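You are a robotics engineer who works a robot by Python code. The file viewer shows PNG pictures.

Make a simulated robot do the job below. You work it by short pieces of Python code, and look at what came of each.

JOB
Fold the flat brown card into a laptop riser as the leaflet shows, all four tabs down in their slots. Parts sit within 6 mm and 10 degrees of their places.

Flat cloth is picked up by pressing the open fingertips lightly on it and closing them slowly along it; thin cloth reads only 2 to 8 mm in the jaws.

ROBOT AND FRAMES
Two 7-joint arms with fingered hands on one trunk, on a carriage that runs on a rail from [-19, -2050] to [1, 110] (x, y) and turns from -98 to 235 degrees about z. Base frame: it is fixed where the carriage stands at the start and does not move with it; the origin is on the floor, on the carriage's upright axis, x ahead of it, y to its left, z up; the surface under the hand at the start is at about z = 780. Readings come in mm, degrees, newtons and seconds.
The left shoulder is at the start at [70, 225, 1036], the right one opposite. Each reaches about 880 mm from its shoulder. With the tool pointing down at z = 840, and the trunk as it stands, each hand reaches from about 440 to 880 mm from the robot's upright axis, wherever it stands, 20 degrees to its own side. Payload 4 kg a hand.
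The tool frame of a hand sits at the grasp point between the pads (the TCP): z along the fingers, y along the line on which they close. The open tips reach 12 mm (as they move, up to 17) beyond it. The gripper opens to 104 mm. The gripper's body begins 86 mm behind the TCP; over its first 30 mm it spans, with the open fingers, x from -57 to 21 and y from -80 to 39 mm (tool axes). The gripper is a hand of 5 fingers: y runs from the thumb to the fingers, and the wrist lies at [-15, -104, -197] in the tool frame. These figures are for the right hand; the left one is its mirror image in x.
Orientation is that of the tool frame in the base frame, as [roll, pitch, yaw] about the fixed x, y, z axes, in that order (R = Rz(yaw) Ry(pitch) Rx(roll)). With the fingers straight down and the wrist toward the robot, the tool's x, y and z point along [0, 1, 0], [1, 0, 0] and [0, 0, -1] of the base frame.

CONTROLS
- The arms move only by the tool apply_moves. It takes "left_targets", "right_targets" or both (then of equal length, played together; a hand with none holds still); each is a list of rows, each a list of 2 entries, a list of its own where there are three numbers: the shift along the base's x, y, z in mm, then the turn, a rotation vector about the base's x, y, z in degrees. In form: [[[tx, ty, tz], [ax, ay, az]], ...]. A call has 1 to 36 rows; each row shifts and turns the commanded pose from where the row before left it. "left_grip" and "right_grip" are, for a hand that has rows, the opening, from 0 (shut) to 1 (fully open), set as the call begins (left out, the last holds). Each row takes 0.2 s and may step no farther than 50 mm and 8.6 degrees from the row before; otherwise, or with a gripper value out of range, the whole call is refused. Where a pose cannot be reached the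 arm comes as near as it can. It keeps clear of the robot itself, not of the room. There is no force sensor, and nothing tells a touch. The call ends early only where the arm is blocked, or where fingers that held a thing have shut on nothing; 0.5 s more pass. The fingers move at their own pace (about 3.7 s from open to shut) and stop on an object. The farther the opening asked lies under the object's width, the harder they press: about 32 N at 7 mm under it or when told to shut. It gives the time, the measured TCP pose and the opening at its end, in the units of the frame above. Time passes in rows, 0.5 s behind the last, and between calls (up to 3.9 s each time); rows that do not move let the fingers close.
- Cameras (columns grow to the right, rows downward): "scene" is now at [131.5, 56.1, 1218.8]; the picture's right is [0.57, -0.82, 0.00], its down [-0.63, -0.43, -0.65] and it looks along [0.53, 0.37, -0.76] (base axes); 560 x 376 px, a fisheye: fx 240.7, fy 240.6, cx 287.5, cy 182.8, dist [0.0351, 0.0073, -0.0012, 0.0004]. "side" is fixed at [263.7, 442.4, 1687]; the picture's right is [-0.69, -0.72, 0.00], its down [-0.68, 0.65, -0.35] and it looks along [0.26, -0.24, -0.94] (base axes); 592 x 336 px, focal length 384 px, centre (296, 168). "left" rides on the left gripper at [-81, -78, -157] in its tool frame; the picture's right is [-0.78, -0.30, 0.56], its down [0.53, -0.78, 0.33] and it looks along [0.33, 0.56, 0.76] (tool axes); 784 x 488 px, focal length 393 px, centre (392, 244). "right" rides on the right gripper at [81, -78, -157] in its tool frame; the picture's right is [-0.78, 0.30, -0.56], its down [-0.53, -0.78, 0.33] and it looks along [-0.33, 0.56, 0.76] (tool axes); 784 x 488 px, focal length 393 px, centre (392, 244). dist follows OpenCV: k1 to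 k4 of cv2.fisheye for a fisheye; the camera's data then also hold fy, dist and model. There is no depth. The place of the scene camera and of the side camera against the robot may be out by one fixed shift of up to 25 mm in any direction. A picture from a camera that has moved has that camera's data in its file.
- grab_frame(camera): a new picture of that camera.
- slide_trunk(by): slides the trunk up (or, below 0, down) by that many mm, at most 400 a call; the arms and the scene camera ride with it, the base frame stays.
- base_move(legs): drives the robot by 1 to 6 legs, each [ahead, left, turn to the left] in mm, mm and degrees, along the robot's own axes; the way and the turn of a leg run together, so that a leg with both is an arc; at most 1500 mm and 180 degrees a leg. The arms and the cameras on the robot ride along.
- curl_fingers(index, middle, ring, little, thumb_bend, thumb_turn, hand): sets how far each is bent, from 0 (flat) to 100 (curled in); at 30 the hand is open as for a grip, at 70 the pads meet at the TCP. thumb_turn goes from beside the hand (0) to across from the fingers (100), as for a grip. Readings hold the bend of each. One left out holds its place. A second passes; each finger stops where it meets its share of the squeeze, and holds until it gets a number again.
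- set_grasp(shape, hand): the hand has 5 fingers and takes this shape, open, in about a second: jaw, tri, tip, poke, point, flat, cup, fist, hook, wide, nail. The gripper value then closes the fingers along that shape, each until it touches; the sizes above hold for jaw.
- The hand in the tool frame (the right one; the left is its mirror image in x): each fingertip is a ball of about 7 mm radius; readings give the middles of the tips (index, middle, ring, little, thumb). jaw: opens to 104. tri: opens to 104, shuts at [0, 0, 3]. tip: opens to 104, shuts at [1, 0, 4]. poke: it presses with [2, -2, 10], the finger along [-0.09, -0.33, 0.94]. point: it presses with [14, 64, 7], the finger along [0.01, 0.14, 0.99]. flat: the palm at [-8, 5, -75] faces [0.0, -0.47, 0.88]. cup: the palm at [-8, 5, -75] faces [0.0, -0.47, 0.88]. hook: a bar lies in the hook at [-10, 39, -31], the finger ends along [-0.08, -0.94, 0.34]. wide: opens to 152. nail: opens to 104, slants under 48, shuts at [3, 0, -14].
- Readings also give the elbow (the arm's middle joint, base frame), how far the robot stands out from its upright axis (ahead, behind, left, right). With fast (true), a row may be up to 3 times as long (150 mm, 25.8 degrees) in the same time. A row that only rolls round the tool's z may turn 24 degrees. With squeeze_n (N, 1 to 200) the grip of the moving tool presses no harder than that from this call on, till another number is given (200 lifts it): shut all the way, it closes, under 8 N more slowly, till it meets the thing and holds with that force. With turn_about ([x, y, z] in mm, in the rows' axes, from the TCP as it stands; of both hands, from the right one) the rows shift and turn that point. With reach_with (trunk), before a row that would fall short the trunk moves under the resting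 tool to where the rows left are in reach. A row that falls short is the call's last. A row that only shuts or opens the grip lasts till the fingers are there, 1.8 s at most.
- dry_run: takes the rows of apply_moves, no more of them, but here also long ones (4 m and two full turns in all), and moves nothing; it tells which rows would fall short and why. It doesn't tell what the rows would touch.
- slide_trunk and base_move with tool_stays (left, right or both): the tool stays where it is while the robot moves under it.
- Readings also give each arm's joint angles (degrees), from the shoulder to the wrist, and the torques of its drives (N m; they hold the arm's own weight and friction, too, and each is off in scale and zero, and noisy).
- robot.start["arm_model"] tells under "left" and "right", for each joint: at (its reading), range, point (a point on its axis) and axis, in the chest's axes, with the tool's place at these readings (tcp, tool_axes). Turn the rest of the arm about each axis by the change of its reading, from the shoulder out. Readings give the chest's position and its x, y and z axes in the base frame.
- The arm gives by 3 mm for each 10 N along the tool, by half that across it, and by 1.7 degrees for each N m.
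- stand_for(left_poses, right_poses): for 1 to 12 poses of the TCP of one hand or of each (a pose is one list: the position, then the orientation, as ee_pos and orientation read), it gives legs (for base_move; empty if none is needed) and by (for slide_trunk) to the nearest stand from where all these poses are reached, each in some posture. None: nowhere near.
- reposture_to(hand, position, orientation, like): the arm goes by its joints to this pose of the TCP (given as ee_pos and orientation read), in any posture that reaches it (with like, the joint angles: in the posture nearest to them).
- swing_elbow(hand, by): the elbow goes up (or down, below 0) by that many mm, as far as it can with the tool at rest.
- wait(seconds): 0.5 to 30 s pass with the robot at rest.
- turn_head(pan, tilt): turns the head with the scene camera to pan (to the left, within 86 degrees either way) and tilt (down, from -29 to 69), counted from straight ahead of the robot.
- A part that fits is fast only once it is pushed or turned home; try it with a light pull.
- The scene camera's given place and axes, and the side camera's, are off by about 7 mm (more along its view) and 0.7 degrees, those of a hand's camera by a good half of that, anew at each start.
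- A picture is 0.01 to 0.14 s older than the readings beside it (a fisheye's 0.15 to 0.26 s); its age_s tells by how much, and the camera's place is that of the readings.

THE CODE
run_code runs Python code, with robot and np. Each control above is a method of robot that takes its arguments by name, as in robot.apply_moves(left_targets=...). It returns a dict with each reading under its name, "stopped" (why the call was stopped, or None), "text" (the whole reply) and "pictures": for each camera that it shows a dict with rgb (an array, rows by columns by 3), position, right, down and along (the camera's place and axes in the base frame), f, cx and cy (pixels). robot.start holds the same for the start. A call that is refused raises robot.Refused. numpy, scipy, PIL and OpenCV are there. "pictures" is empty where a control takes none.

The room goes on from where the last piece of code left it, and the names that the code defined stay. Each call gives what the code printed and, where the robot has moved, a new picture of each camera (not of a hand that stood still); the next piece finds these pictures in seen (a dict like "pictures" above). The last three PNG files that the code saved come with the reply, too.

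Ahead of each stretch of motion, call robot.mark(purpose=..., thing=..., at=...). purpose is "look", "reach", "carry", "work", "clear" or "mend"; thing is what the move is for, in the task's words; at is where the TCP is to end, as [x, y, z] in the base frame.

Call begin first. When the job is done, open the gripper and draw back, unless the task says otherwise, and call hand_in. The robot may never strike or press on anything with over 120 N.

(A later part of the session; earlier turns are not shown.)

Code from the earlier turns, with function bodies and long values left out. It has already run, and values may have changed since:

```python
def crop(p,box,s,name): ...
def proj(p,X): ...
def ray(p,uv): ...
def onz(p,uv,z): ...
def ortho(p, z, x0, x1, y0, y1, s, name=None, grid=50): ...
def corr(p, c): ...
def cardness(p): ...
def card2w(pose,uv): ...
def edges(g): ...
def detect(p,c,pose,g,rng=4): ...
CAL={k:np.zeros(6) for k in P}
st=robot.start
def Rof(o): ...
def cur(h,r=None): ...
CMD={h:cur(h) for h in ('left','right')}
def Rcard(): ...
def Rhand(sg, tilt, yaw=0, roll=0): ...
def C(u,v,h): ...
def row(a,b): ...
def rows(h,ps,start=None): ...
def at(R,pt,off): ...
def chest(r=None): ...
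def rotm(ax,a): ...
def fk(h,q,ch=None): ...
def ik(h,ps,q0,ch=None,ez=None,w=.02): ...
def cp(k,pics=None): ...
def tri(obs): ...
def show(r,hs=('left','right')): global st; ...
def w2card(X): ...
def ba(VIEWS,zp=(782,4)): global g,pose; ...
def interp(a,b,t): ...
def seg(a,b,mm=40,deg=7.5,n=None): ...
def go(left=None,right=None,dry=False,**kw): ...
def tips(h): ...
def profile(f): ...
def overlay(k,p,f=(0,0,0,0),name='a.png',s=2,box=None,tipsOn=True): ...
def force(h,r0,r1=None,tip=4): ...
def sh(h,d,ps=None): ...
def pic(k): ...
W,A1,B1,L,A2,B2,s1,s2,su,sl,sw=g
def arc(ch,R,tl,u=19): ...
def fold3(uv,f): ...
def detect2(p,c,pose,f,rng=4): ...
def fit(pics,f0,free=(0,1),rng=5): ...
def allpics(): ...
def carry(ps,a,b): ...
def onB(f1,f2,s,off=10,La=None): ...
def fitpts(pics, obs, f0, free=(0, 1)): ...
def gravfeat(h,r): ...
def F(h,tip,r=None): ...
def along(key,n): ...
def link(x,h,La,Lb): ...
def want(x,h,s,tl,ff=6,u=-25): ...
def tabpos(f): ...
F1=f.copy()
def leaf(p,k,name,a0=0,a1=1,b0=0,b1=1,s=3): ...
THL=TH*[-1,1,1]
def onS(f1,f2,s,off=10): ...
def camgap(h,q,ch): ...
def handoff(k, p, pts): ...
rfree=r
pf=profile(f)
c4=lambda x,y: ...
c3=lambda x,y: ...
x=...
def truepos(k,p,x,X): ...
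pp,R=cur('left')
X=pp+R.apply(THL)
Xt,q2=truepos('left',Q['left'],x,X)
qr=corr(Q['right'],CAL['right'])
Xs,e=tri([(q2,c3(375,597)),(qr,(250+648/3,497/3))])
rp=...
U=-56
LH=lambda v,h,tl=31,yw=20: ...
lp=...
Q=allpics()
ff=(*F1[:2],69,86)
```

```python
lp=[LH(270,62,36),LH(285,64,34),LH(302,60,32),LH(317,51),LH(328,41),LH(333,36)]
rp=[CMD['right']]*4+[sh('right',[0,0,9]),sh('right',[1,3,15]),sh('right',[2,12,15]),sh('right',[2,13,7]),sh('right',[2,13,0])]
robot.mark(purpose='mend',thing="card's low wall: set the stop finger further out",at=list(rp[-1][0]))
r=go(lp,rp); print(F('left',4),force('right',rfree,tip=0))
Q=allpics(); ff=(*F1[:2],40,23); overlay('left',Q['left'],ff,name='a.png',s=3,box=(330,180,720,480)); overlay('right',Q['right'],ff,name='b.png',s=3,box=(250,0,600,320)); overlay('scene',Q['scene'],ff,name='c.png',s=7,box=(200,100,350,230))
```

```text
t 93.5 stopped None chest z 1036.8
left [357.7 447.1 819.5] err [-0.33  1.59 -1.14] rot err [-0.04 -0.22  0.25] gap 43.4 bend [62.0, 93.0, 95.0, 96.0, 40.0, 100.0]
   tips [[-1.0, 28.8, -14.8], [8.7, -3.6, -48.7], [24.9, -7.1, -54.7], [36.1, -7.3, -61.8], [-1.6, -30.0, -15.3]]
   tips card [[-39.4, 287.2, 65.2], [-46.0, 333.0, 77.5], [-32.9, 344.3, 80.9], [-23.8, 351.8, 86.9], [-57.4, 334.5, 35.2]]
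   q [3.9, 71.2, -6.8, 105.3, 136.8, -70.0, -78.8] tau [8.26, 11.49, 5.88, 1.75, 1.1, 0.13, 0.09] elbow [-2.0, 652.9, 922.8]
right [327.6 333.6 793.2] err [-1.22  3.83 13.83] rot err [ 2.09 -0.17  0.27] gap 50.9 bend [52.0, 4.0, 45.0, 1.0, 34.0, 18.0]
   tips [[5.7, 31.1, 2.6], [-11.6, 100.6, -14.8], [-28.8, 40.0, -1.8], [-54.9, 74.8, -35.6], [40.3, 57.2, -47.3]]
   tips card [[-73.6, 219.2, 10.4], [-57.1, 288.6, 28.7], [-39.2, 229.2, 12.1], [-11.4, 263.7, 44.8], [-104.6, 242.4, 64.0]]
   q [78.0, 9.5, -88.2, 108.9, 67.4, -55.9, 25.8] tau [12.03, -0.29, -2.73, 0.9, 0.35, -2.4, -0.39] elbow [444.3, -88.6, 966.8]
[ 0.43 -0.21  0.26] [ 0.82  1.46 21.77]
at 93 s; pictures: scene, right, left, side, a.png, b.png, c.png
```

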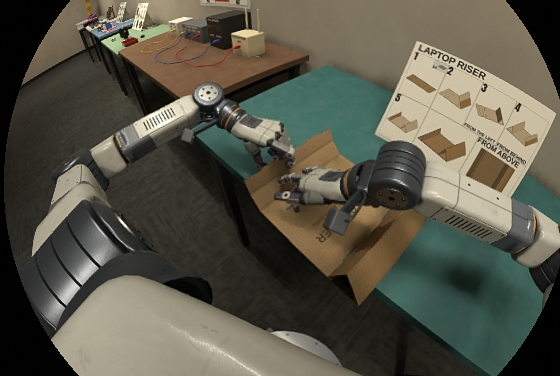

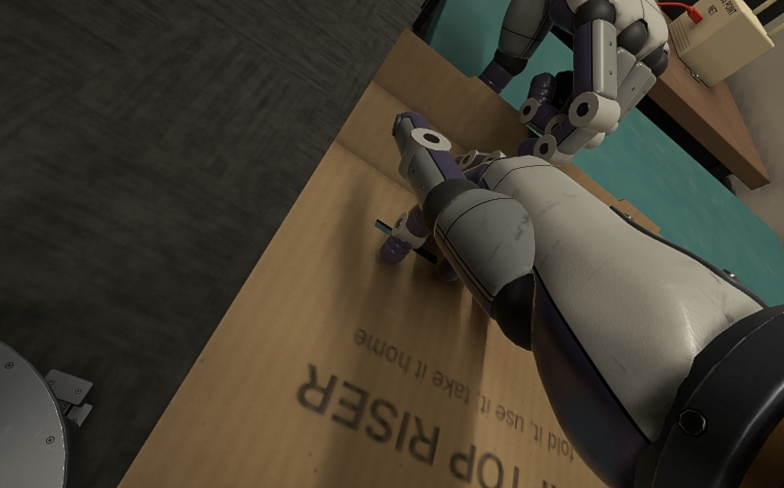

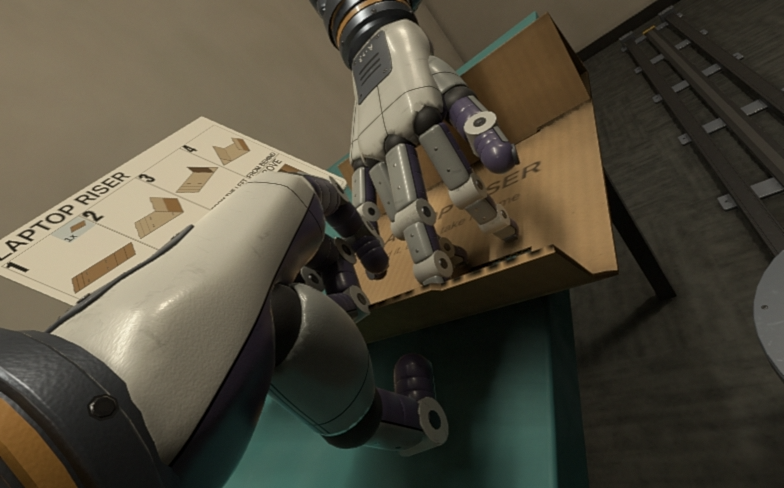

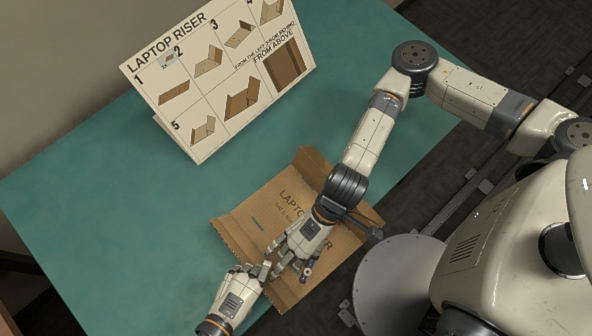

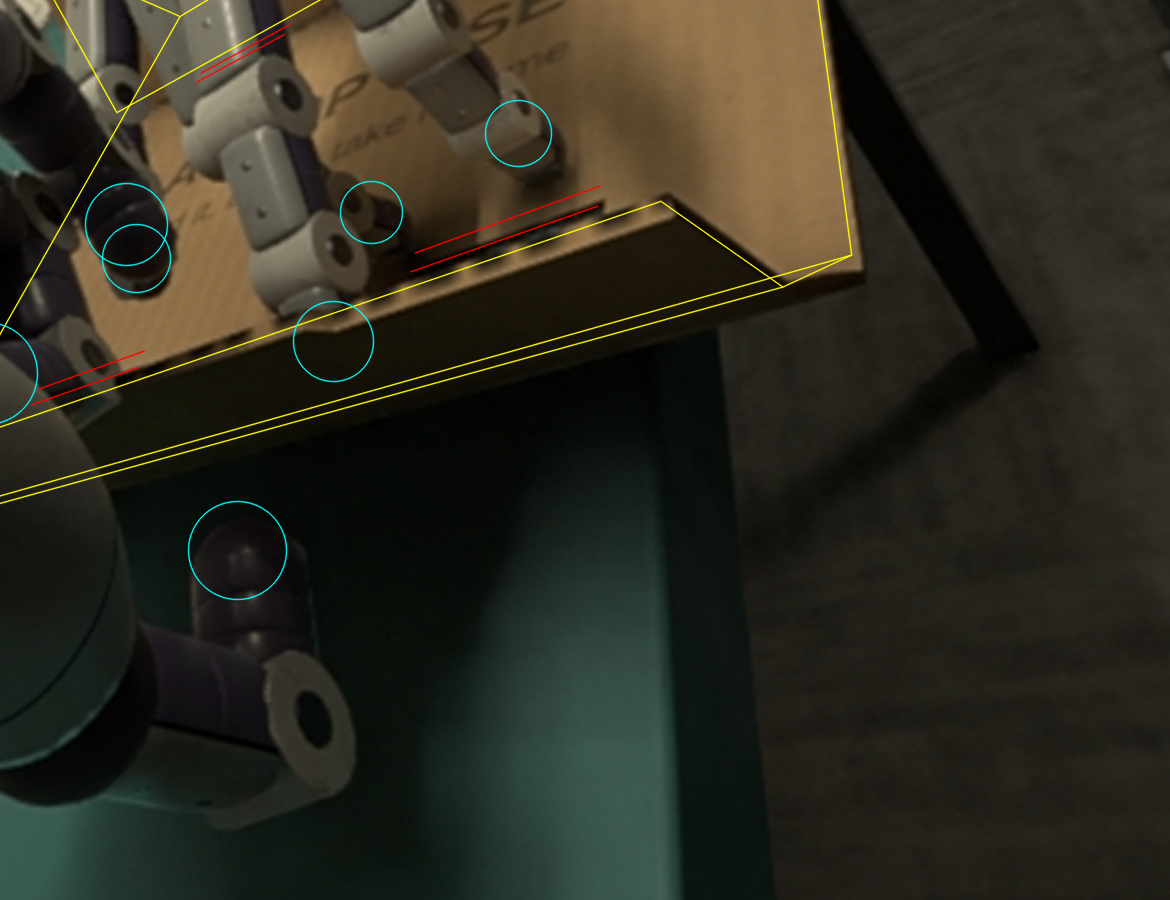

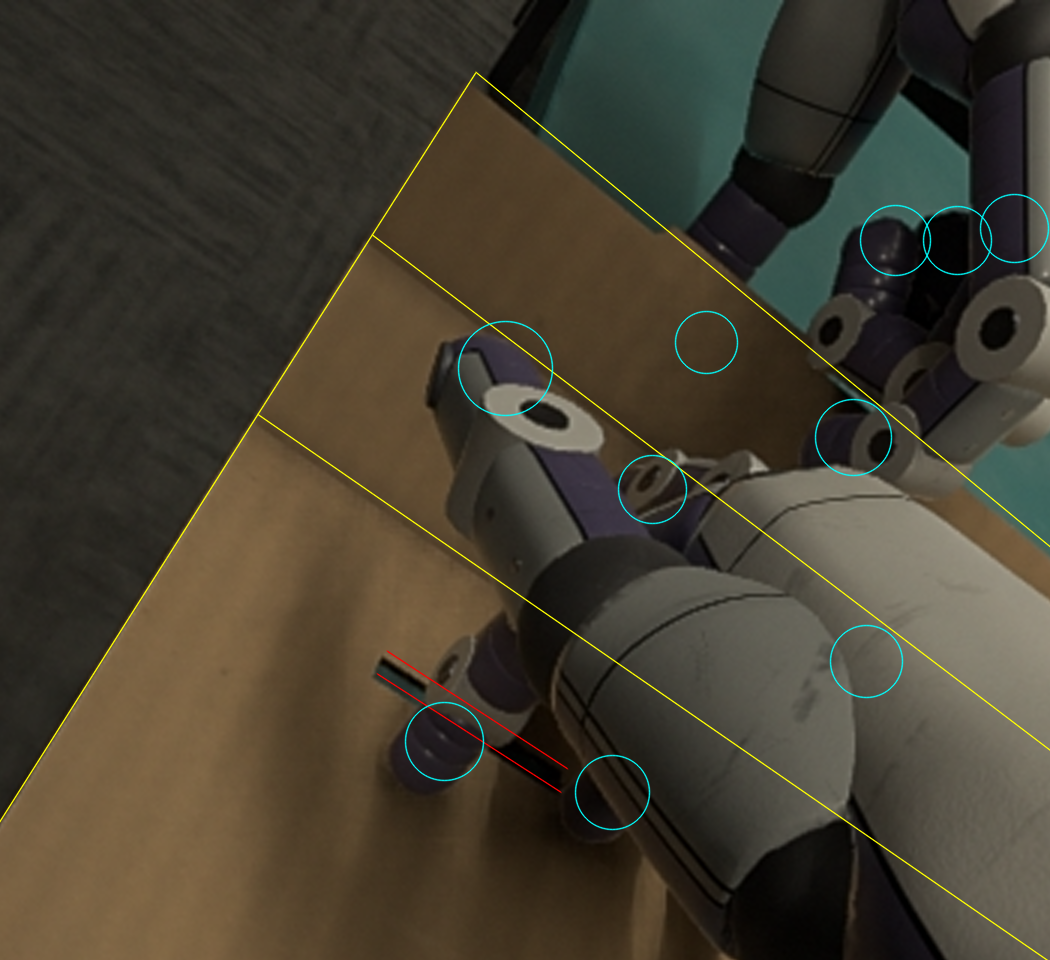

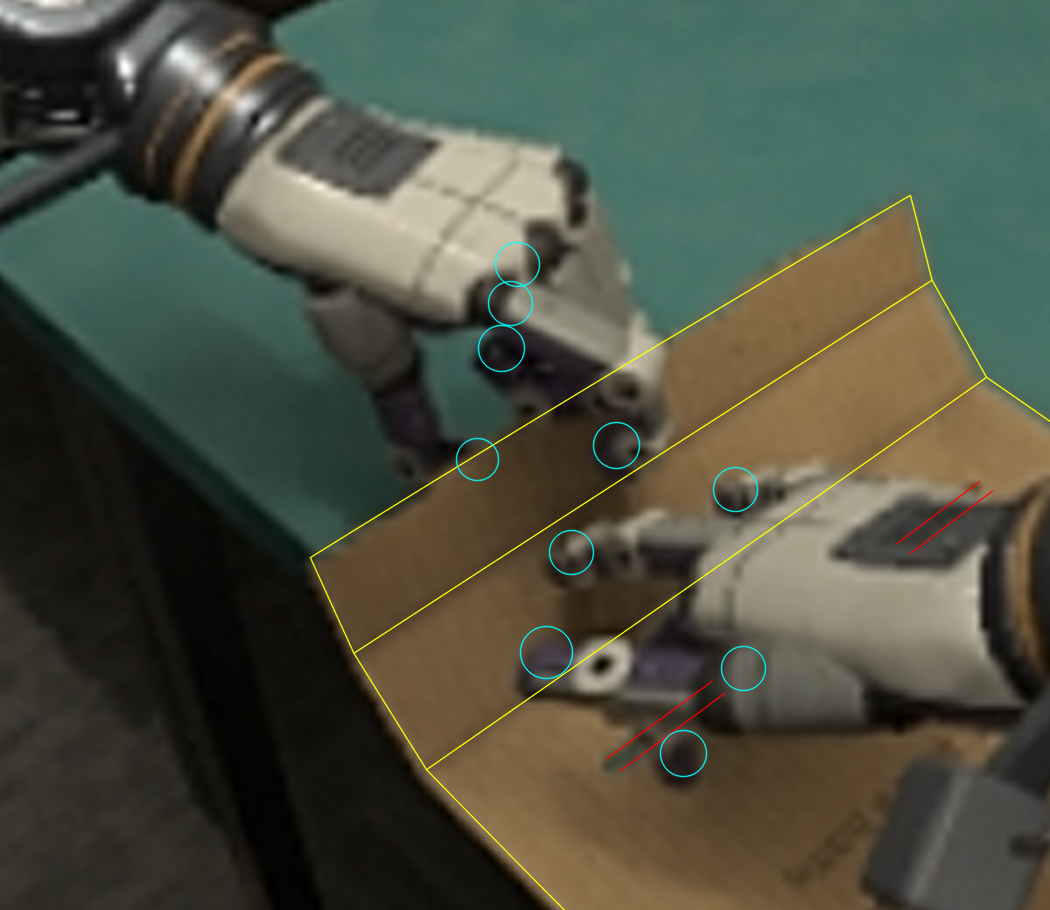

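```python
lp=[LH(*onS(f1,f2,s),tl) for f1,f2,s,tl in [(40,26,21,31),(45,33,21,31),(46,44,21,31),(47,55,21.5,32),(47,65,22,33),(48,75,22,34),(48,85,22,35),(48,95,22,36),(48,104,22,37)]]
robot.mark(purpose='work',thing="card's low flap: fold it over",at=list(lp[-1][0]))
r=go(lp,None); show(st,['right']); print(F('left',4),force('right',rfree,tip=0))
Q=allpics(); ff=(*F1[:2],50,90); overlay('left',Q['left'],ff,name='a.png',s=3,box=(330,180,720,480)); overlay('right',Q['right'],ff,name='b.png',s=3,box=(250,0,600,320)); overlay('scene',Q['scene'],ff,name='c.png',s=7,box=(200,100,350,230))
```

```text
t 95.8 stopped None chest z 1036.4
left [356.  402.5 841.2] err [1.38 5.15 3.04] rot err [ 0.47 -0.18  0.35] gap 43.2 bend [62.0, 93.0, 95.0, 96.0, 49.0, 100.0]
   tips [[-1.0, 28.8, -14.8], [8.7, -3.9, -46.5], [24.9, -7.1, -54.7], [36.1, -7.3, -61.8], [0.0, -24.3, -18.3]]
   tips card [[-39.1, 245.1, 88.4], [-45.7, 290.8, 94.4], [-33.2, 303.4, 99.1], [-24.2, 311.4, 104.8], [-53.6, 287.4, 59.5]]
   q [2.5, 69.5, -5.8, 111.8, 139.1, -64.2, -76.4] tau [6.09, 9.07, 3.55, 5.18, 1.42, -0.09, 0.21] elbow [-1.3, 651.1, 917.5]
t 95.8 stopped None chest z 1036.4
right [326.6 329.6 792.5] err [-2.22 -0.17 13.13] rot err [ 3.67 -0.53  0.04] gap 52.1 bend [51.0, 5.0, 52.0, 1.0, 34.0, 18.0]
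   tips [[7.4, 29.4, 4.9], [-11.1, 100.1, -13.8], [-27.8, 31.4, 0.1], [-54.9, 74.8, -35.6], [40.3, 57.2, -47.3]]
   tips card [[-76.0, 213.6, 8.2], [-58.1, 283.6, 29.9], [-40.6, 216.5, 10.3], [-12.0, 258.5, 46.4], [-105.3, 237.0, 64.6]]
   q [77.3, 10.7, -88.1, 110.2, 65.6, -54.6, 26.3] tau [12.91, -3.57, -2.17, -0.72, -0.05, -1.69, -0.26] elbow [438.9, -94.9, 961.9]
[-0.04  9.26  3.61] [ 1.07 -6.1  24.  ]
at 96 s; pictures: scene, left, side, a.png, b.png, c.png
```

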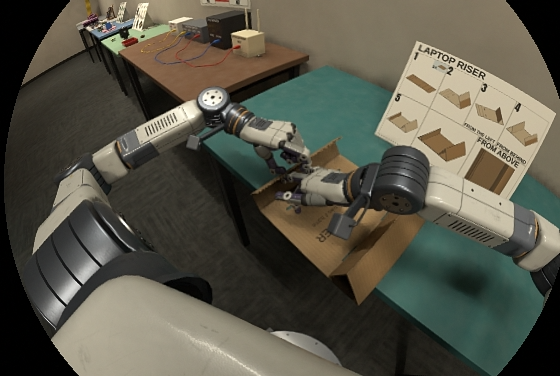

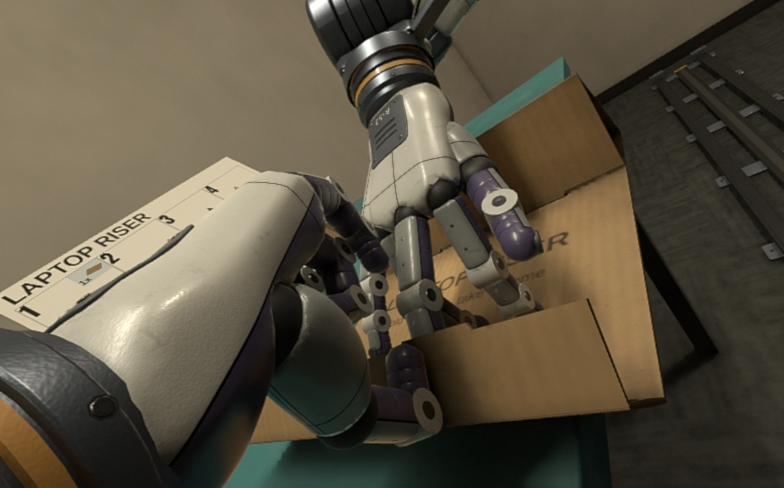

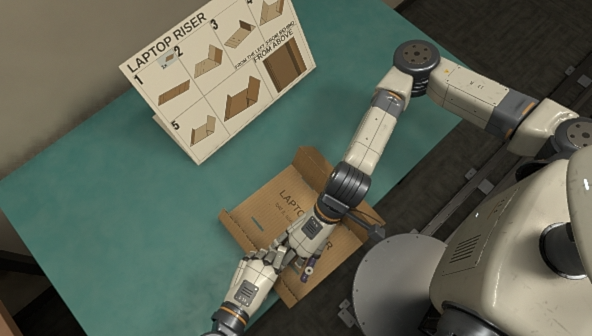

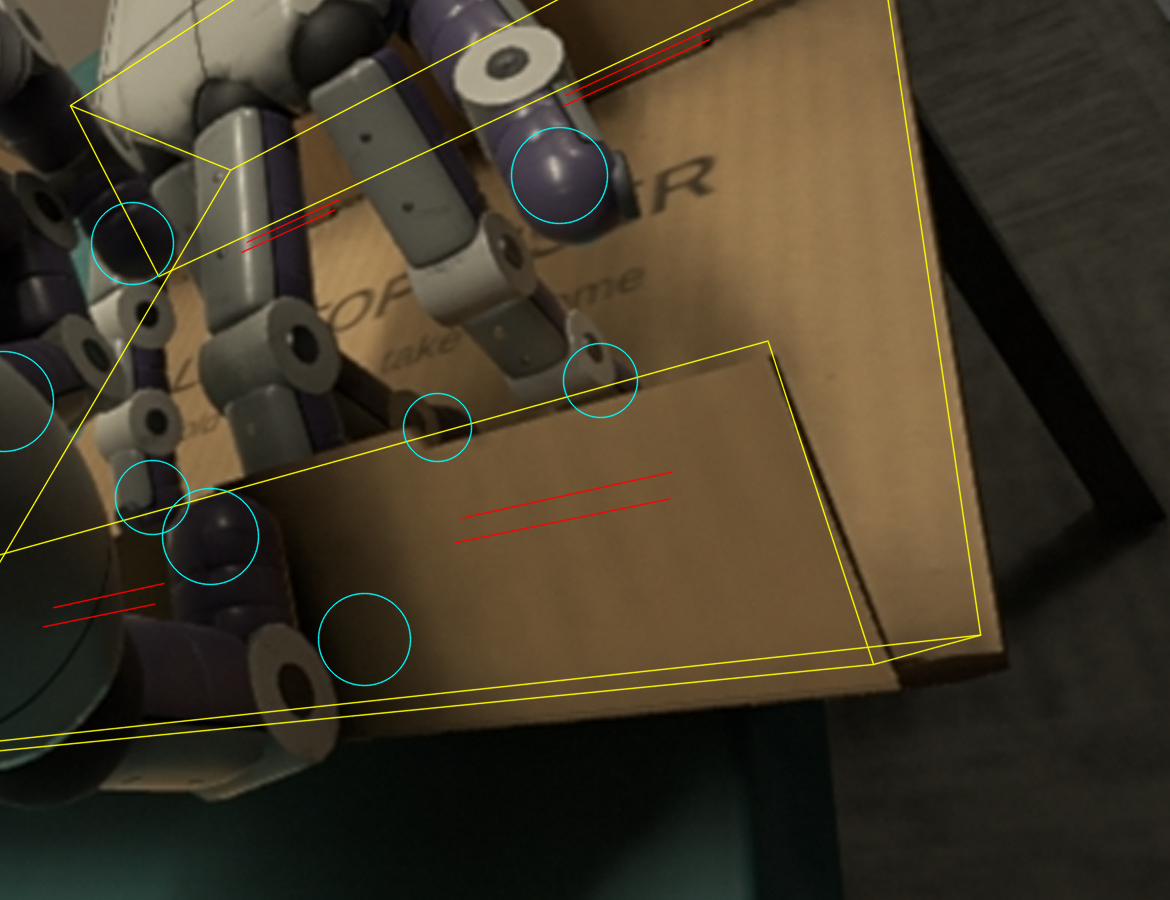

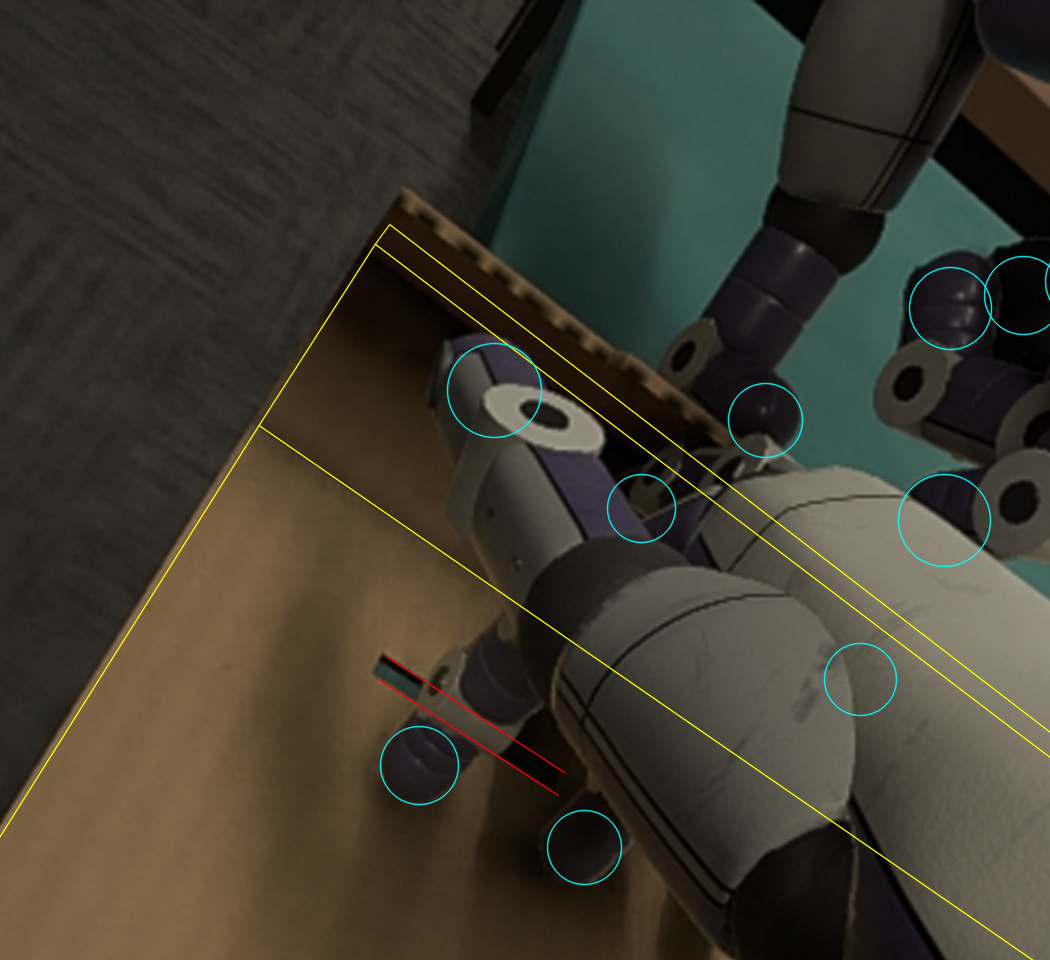

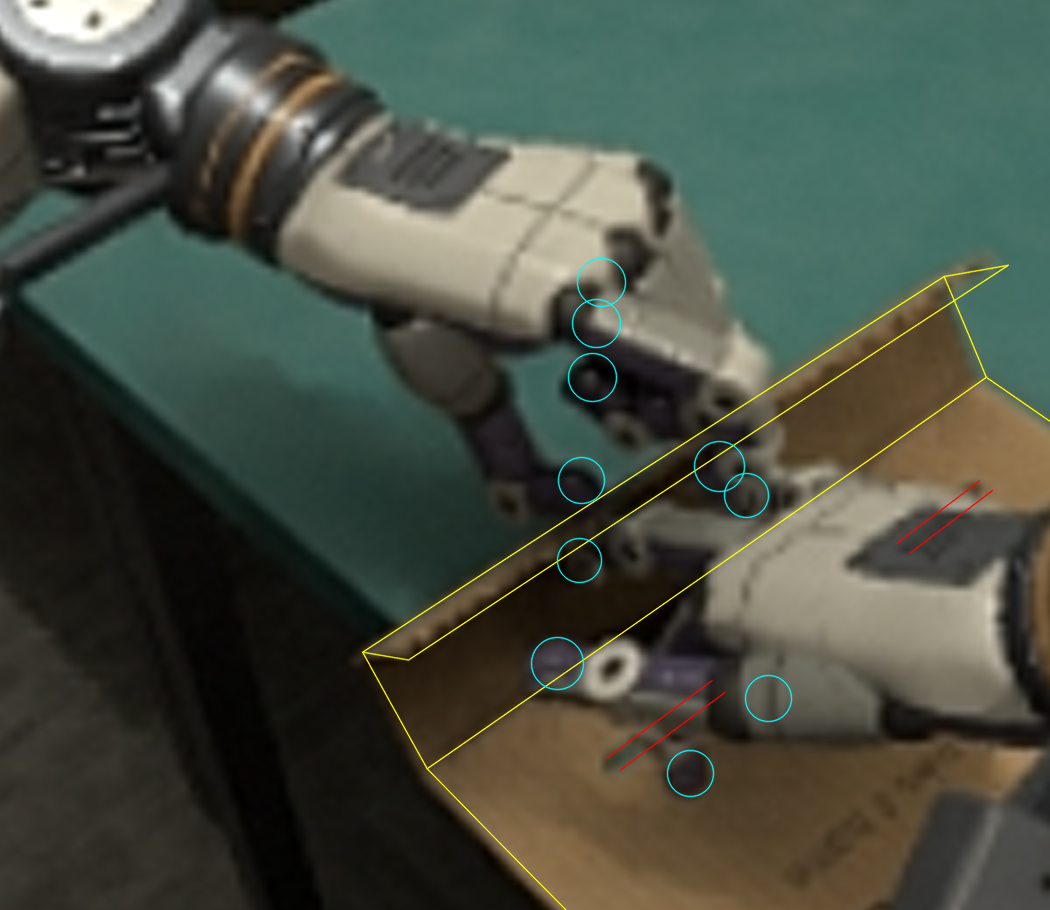

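```python
r=go([sh('left',[0,-2.5,-4.5]),sh('left',[0,-4.5,-9.5])],None); show(st,['right']); print(F('left',4),force('right',rfree,tip=0))
Q={k:pic(k) for k in ('left','right')}; ff=(*F1[:2],50,100); overlay('left',Q['left'],ff,name='a.png',s=3,box=(330,180,720,480)); overlay('right',Q['right'],ff,name='b.png',s=3,box=(250,0,600,320))
FL=np.array([10.,68,0])
for yw in (0,8):
  for ez in (920,1000):
    q=np.array(st['left_joint angles'])
    for p_ in [at(Rhand(-1,20,yw),C(-50,325,55),FL),at(Rhand(-1,15,yw),C(-50,230,35),FL),at(Rhand(-1,-18,yw),C(-50,231,15),FL)]:
        q,e,el=ik('left',p_,q,None,ez); print(yw,ez,q.round(),round(e,1),el.round(),camgap('left',q,chest()))
```

```text
t 97.1 stopped None chest z 1036.4
left [355.9 398.5 837.1] err [1.58 5.64 8.44] rot err [ 1.   -0.23  0.15] gap 43.8 bend [62.0, 93.0, 95.0, 96.0, 41.0, 100.0]
   tips [[-1.0, 28.8, -14.8], [8.7, -3.9, -46.5], [24.9, -7.1, -54.7], [36.1, -7.3, -61.8], [-0.4, -27.4, -14.9]]
   tips card [[-39.0, 240.8, 84.1], [-45.5, 286.5, 90.6], [-32.8, 299.0, 95.5], [-23.9, 306.9, 101.2], [-53.8, 283.8, 51.1]]
   q [2.8, 69.2, -6.5, 112.4, 138.0, -63.5, -76.1] tau [1.51, 9.03, -1.58, 3.11, -1.18, -1.23, 0.13] elbow [1.0, 649.2, 913.7]
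t 97.1 stopped None chest z 1036.4
right [327.5 333.  794.5] err [-1.32  3.23 15.13] rot err [ 2.3   0.11 -0.05] gap 53.0 bend [52.0, 5.0, 52.0, 1.0, 34.0, 18.0]
   tips [[5.2, 29.0, 5.1], [-11.9, 98.1, -10.2], [-27.8, 31.4, 0.1], [-54.9, 74.8, -35.6], [40.3, 57.2, -47.3]]
   tips card [[-73.2, 216.6, 9.2], [-56.6, 285.6, 25.6], [-39.9, 219.9, 11.3], [-10.8, 262.7, 46.1], [-104.1, 241.8, 65.6]]
   q [77.9, 9.8, -88.0, 109.0, 67.5, -55.7, 25.9] tau [11.46, -1.71, -3.76, 0.64, 0.37, -2.58, -0.48] elbow [439.6, -88.4, 963.7]
[ 3.3   6.68 19.16] [ 1.46 -0.05 24.83]
0 920 [  29.   66.  -20.   86.  126. -103.  -87.] 0.0 [ 60. 649. 920.] 22
0 920 [ 28.  67. -26. 105. 122. -88. -77.] 0.0 [ 54. 650. 920.] 51
0 920 [  43.   60.  -33.  121.   94. -101.  -52.] 0.0 [109. 641. 920.] 60
0 1000 [ 60.  77. -65.  86. 140. -92. -98.] 0.0 [ 56. 668. 996.] 45
0 1000 [ 63.  77. -72. 105. 135. -75. -86.] 0.0 [  58.  668. 1000.] 67
0 1000 [ 70.  70. -67. 121. 102. -86. -54.] 0.0 [  99.  662. 1000.] 72
8 920 [ 17.  68.  -9.  92. 127. -96. -83.] 0.0 [ 28. 651. 920.] 35
8 920 [ 15.  69. -14. 110. 121. -81. -72.] 0.0 [ 24. 651. 920.] 63
8 920 [ 40.  62. -30. 123.  93. -99. -45.] 0.0 [ 96. 644. 920.] 71
8 1000 [ 43.  81. -49.  92. 141. -85. -93.] 0.0 [ 24. 669. 997.] 53
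8 1000 [ 48.  81. -57. 110. 133. -69. -81.] 0.0 [ 27. 670. 999.] 76
8 1000 [ 68.  72. -65. 123. 101. -84. -46.] 0.0 [  86.  665. 1000.] 81
at 97 s; pictures: scene, left, side, a.png, b.png
```

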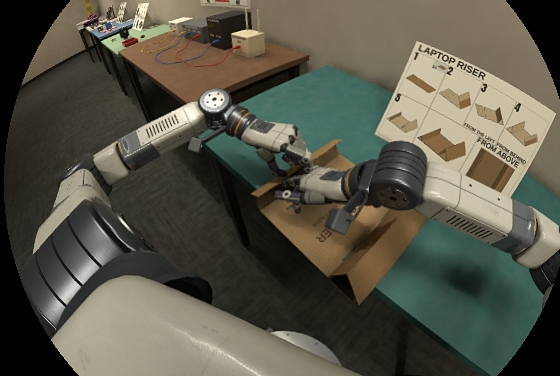

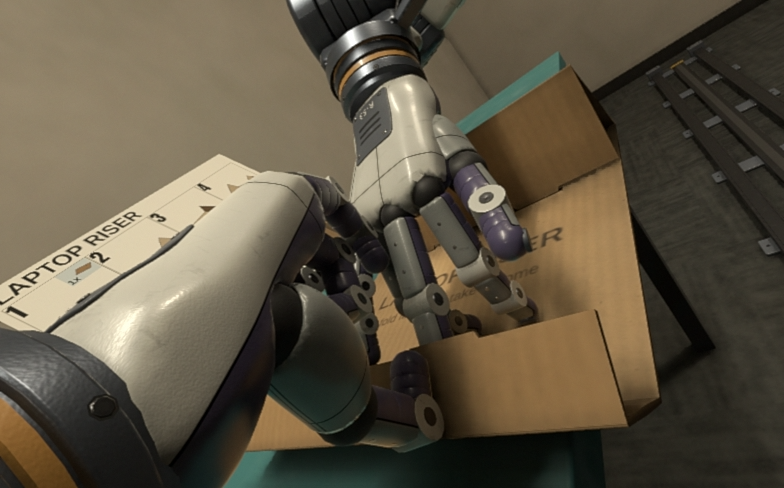

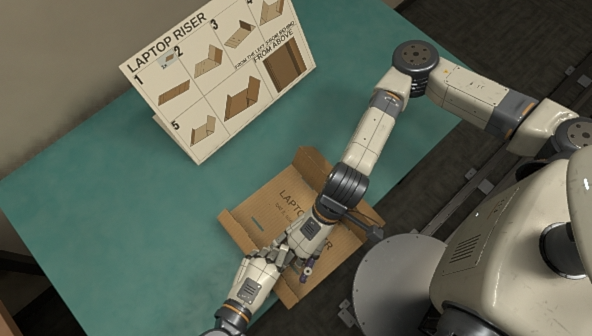

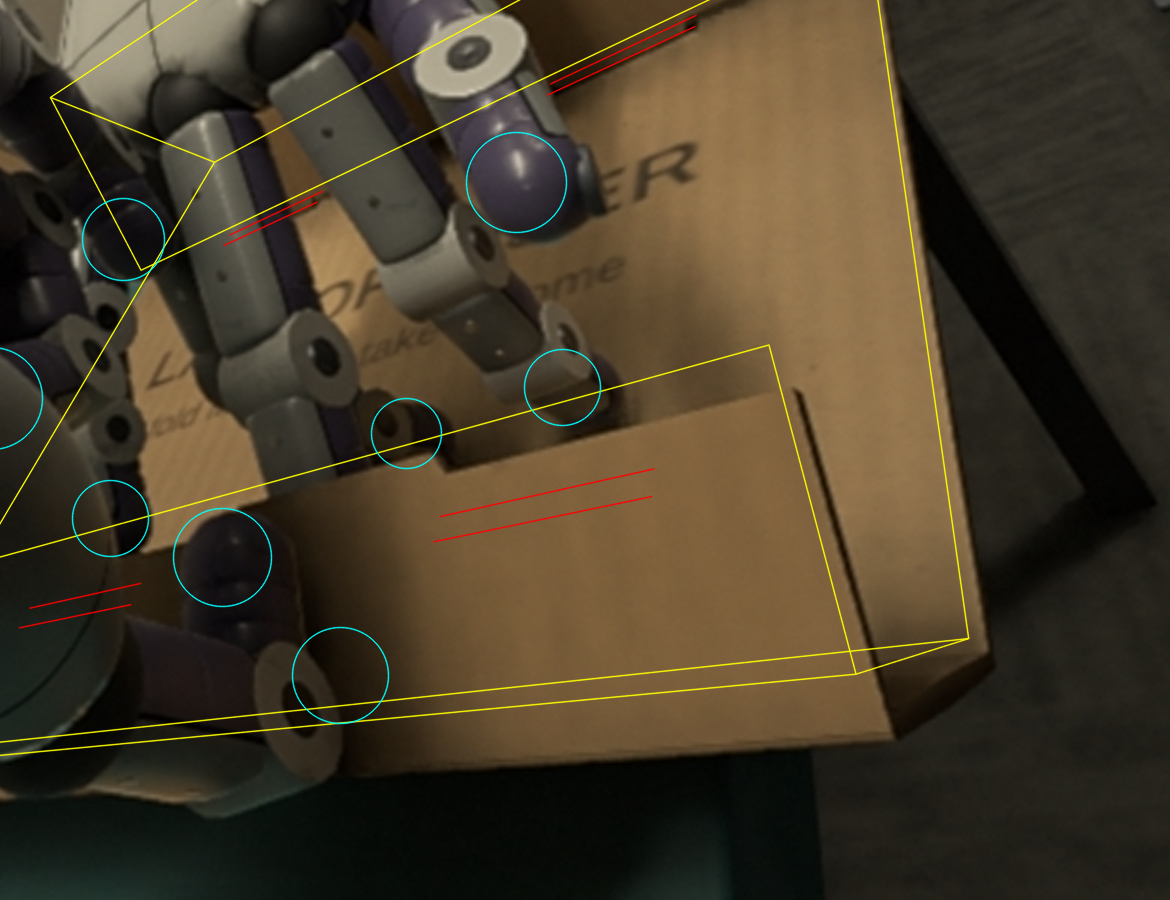

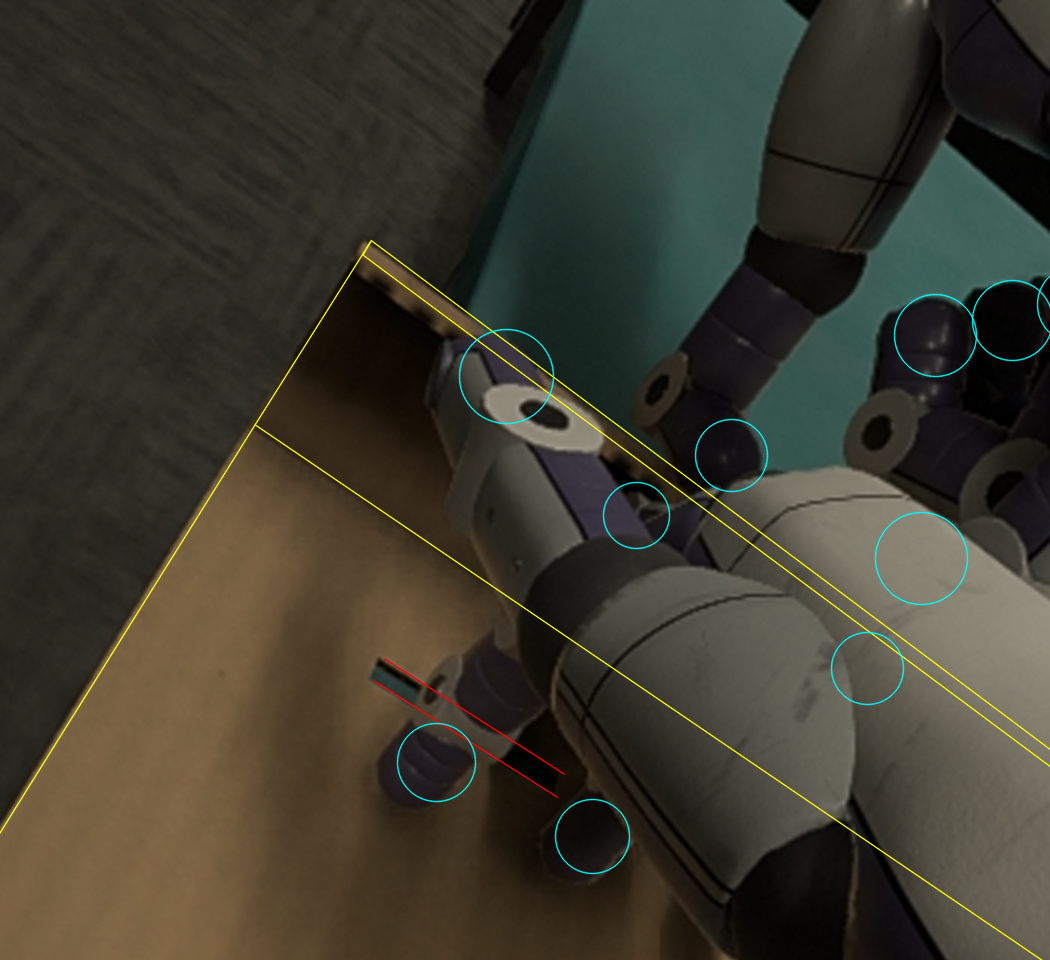

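```python
U2=-42
hv=at(Rhand(-1,18,5),C(U2,335,75),FL)
lp=[LH(284,52,37),LH(296,58,35),LH(311,57,33),LH(328,58,31)]
lp+=[LH(345,68,29,18)]; lp+=seg(lp[-1],hv,n=4)
rp=[CMD['right']]*3+[sh('right',[0,-1,10]),sh('right',[1,-8,19]),sh('right',[6,-42,22]),sh('right',[12,-78,22]),sh('right',[15,-94,17]),sh('right',[15,-96,8]),sh('right',[15,-96,0])]
robot.mark(purpose='reach',thing="low flap's outer face (left), card's base further back (right)",at=list(hv[0]))
r=go(lp,rp); print(force('right',rfree,tip=0),F('right',0))
r=robot.set_grasp(shape='flat',hand='left')
r=robot.curl_fingers(index=24,middle=25,ring=23,hand='left')
if camgap('left',r['left_joint angles'],chest(r))<50: r=robot.swing_elbow(hand='left',by=100)
show(r,['left']); print(camgap('left',r['left_joint angles'],chest(r)))
Q=allpics(); ff=(*F1[:2],39,52); overlay('left',Q['left'],ff,name='a.png',s=2); overlay('right',Q['right'],ff,name='b.png',s=3,box=(250,0,600,320)); overlay('scene',Q['scene'],ff,name='c.png',s=7,box=(200,100,350,230))
```

```text
t 99.7 stopped None chest z 1035.8
left [350.4 544.  835.8] err [-0.39  1.18 -0.06] rot err [ 0.   -0.1   0.05] gap 43.8 bend [62.0, 93.0, 95.0, 96.0, 40.0, 100.0]
   tips [[-1.0, 28.8, -14.8], [8.7, -3.9, -46.5], [24.9, -7.1, -54.7], [36.1, -7.3, -61.8], [-0.9, -29.8, -14.9]]
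   tips card [[-57.1, 376.9, 76.9], [-51.1, 418.5, 97.0], [-35.4, 425.5, 103.8], [-24.5, 428.8, 110.5], [-61.9, 432.4, 58.9]]
   q [28.3, 68.7, -17.1, 88.1, 126.8, -100.2, -82.9] tau [9.96, 12.21, 5.37, 2.04, 0.93, 0.23, 0.09] elbow [50.6, 656.0, 929.8]
right [337.2 236.3 793.5] err [-0.14  3.32 14.13] rot err [ 2.28 -0.38  0.06] gap 53.8 bend [53.0, 4.0, 52.0, 1.0, 34.0, 18.0]
   tips [[6.2, 26.4, 4.7], [-10.9, 101.2, -15.2], [-27.4, 31.6, 0.4], [-54.9, 74.8, -35.6], [40.3, 57.2, -47.3]]
   tips card [[-57.9, 118.2, 8.5], [-41.4, 192.7, 29.9], [-24.2, 124.3, 10.3], [4.9, 167.0, 45.6], [-88.4, 145.9, 64.3]]
   q [77.6, 26.9, -87.6, 122.9, 69.7, -54.8, 22.2] tau [8.18, 0.01, -3.96, 1.27, 0.55, -3.04, -0.35] elbow [435.1, -189.9, 971.5]
[ 2.84  1.28 27.96] [ 3.17 -0.58 28.58]
t 104.9 stopped None chest z 1035.9
left [348.8 544.5 836.1] err [-1.99  1.68  0.24] rot err [ 0.   -0.1   0.05] gap 44.9 bend [25.0, 25.0, 23.0, 4.0, 33.0, 8.0]
   tips [[-7.0, 66.4, 0.5], [11.3, 68.2, 3.4], [29.1, 69.7, -3.1], [54.0, 72.9, -33.2], [-41.8, 57.0, -48.2]]
   tips card [[-61.1, 336.4, 74.3], [-42.7, 335.4, 72.1], [-25.0, 337.6, 78.8], [-0.8, 346.0, 108.4], [-98.0, 357.2, 117.6]]
   q [87.3, 80.3, -94.5, 88.2, 144.9, -86.8, -96.6] tau [9.84, 1.01, 6.51, 0.18, 1.01, -0.08, 0.08] elbow [48.0, 672.3, 1032.0]
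52
at 105 s; pictures: scene, right, left, side, a.png, b.png, c.png
```

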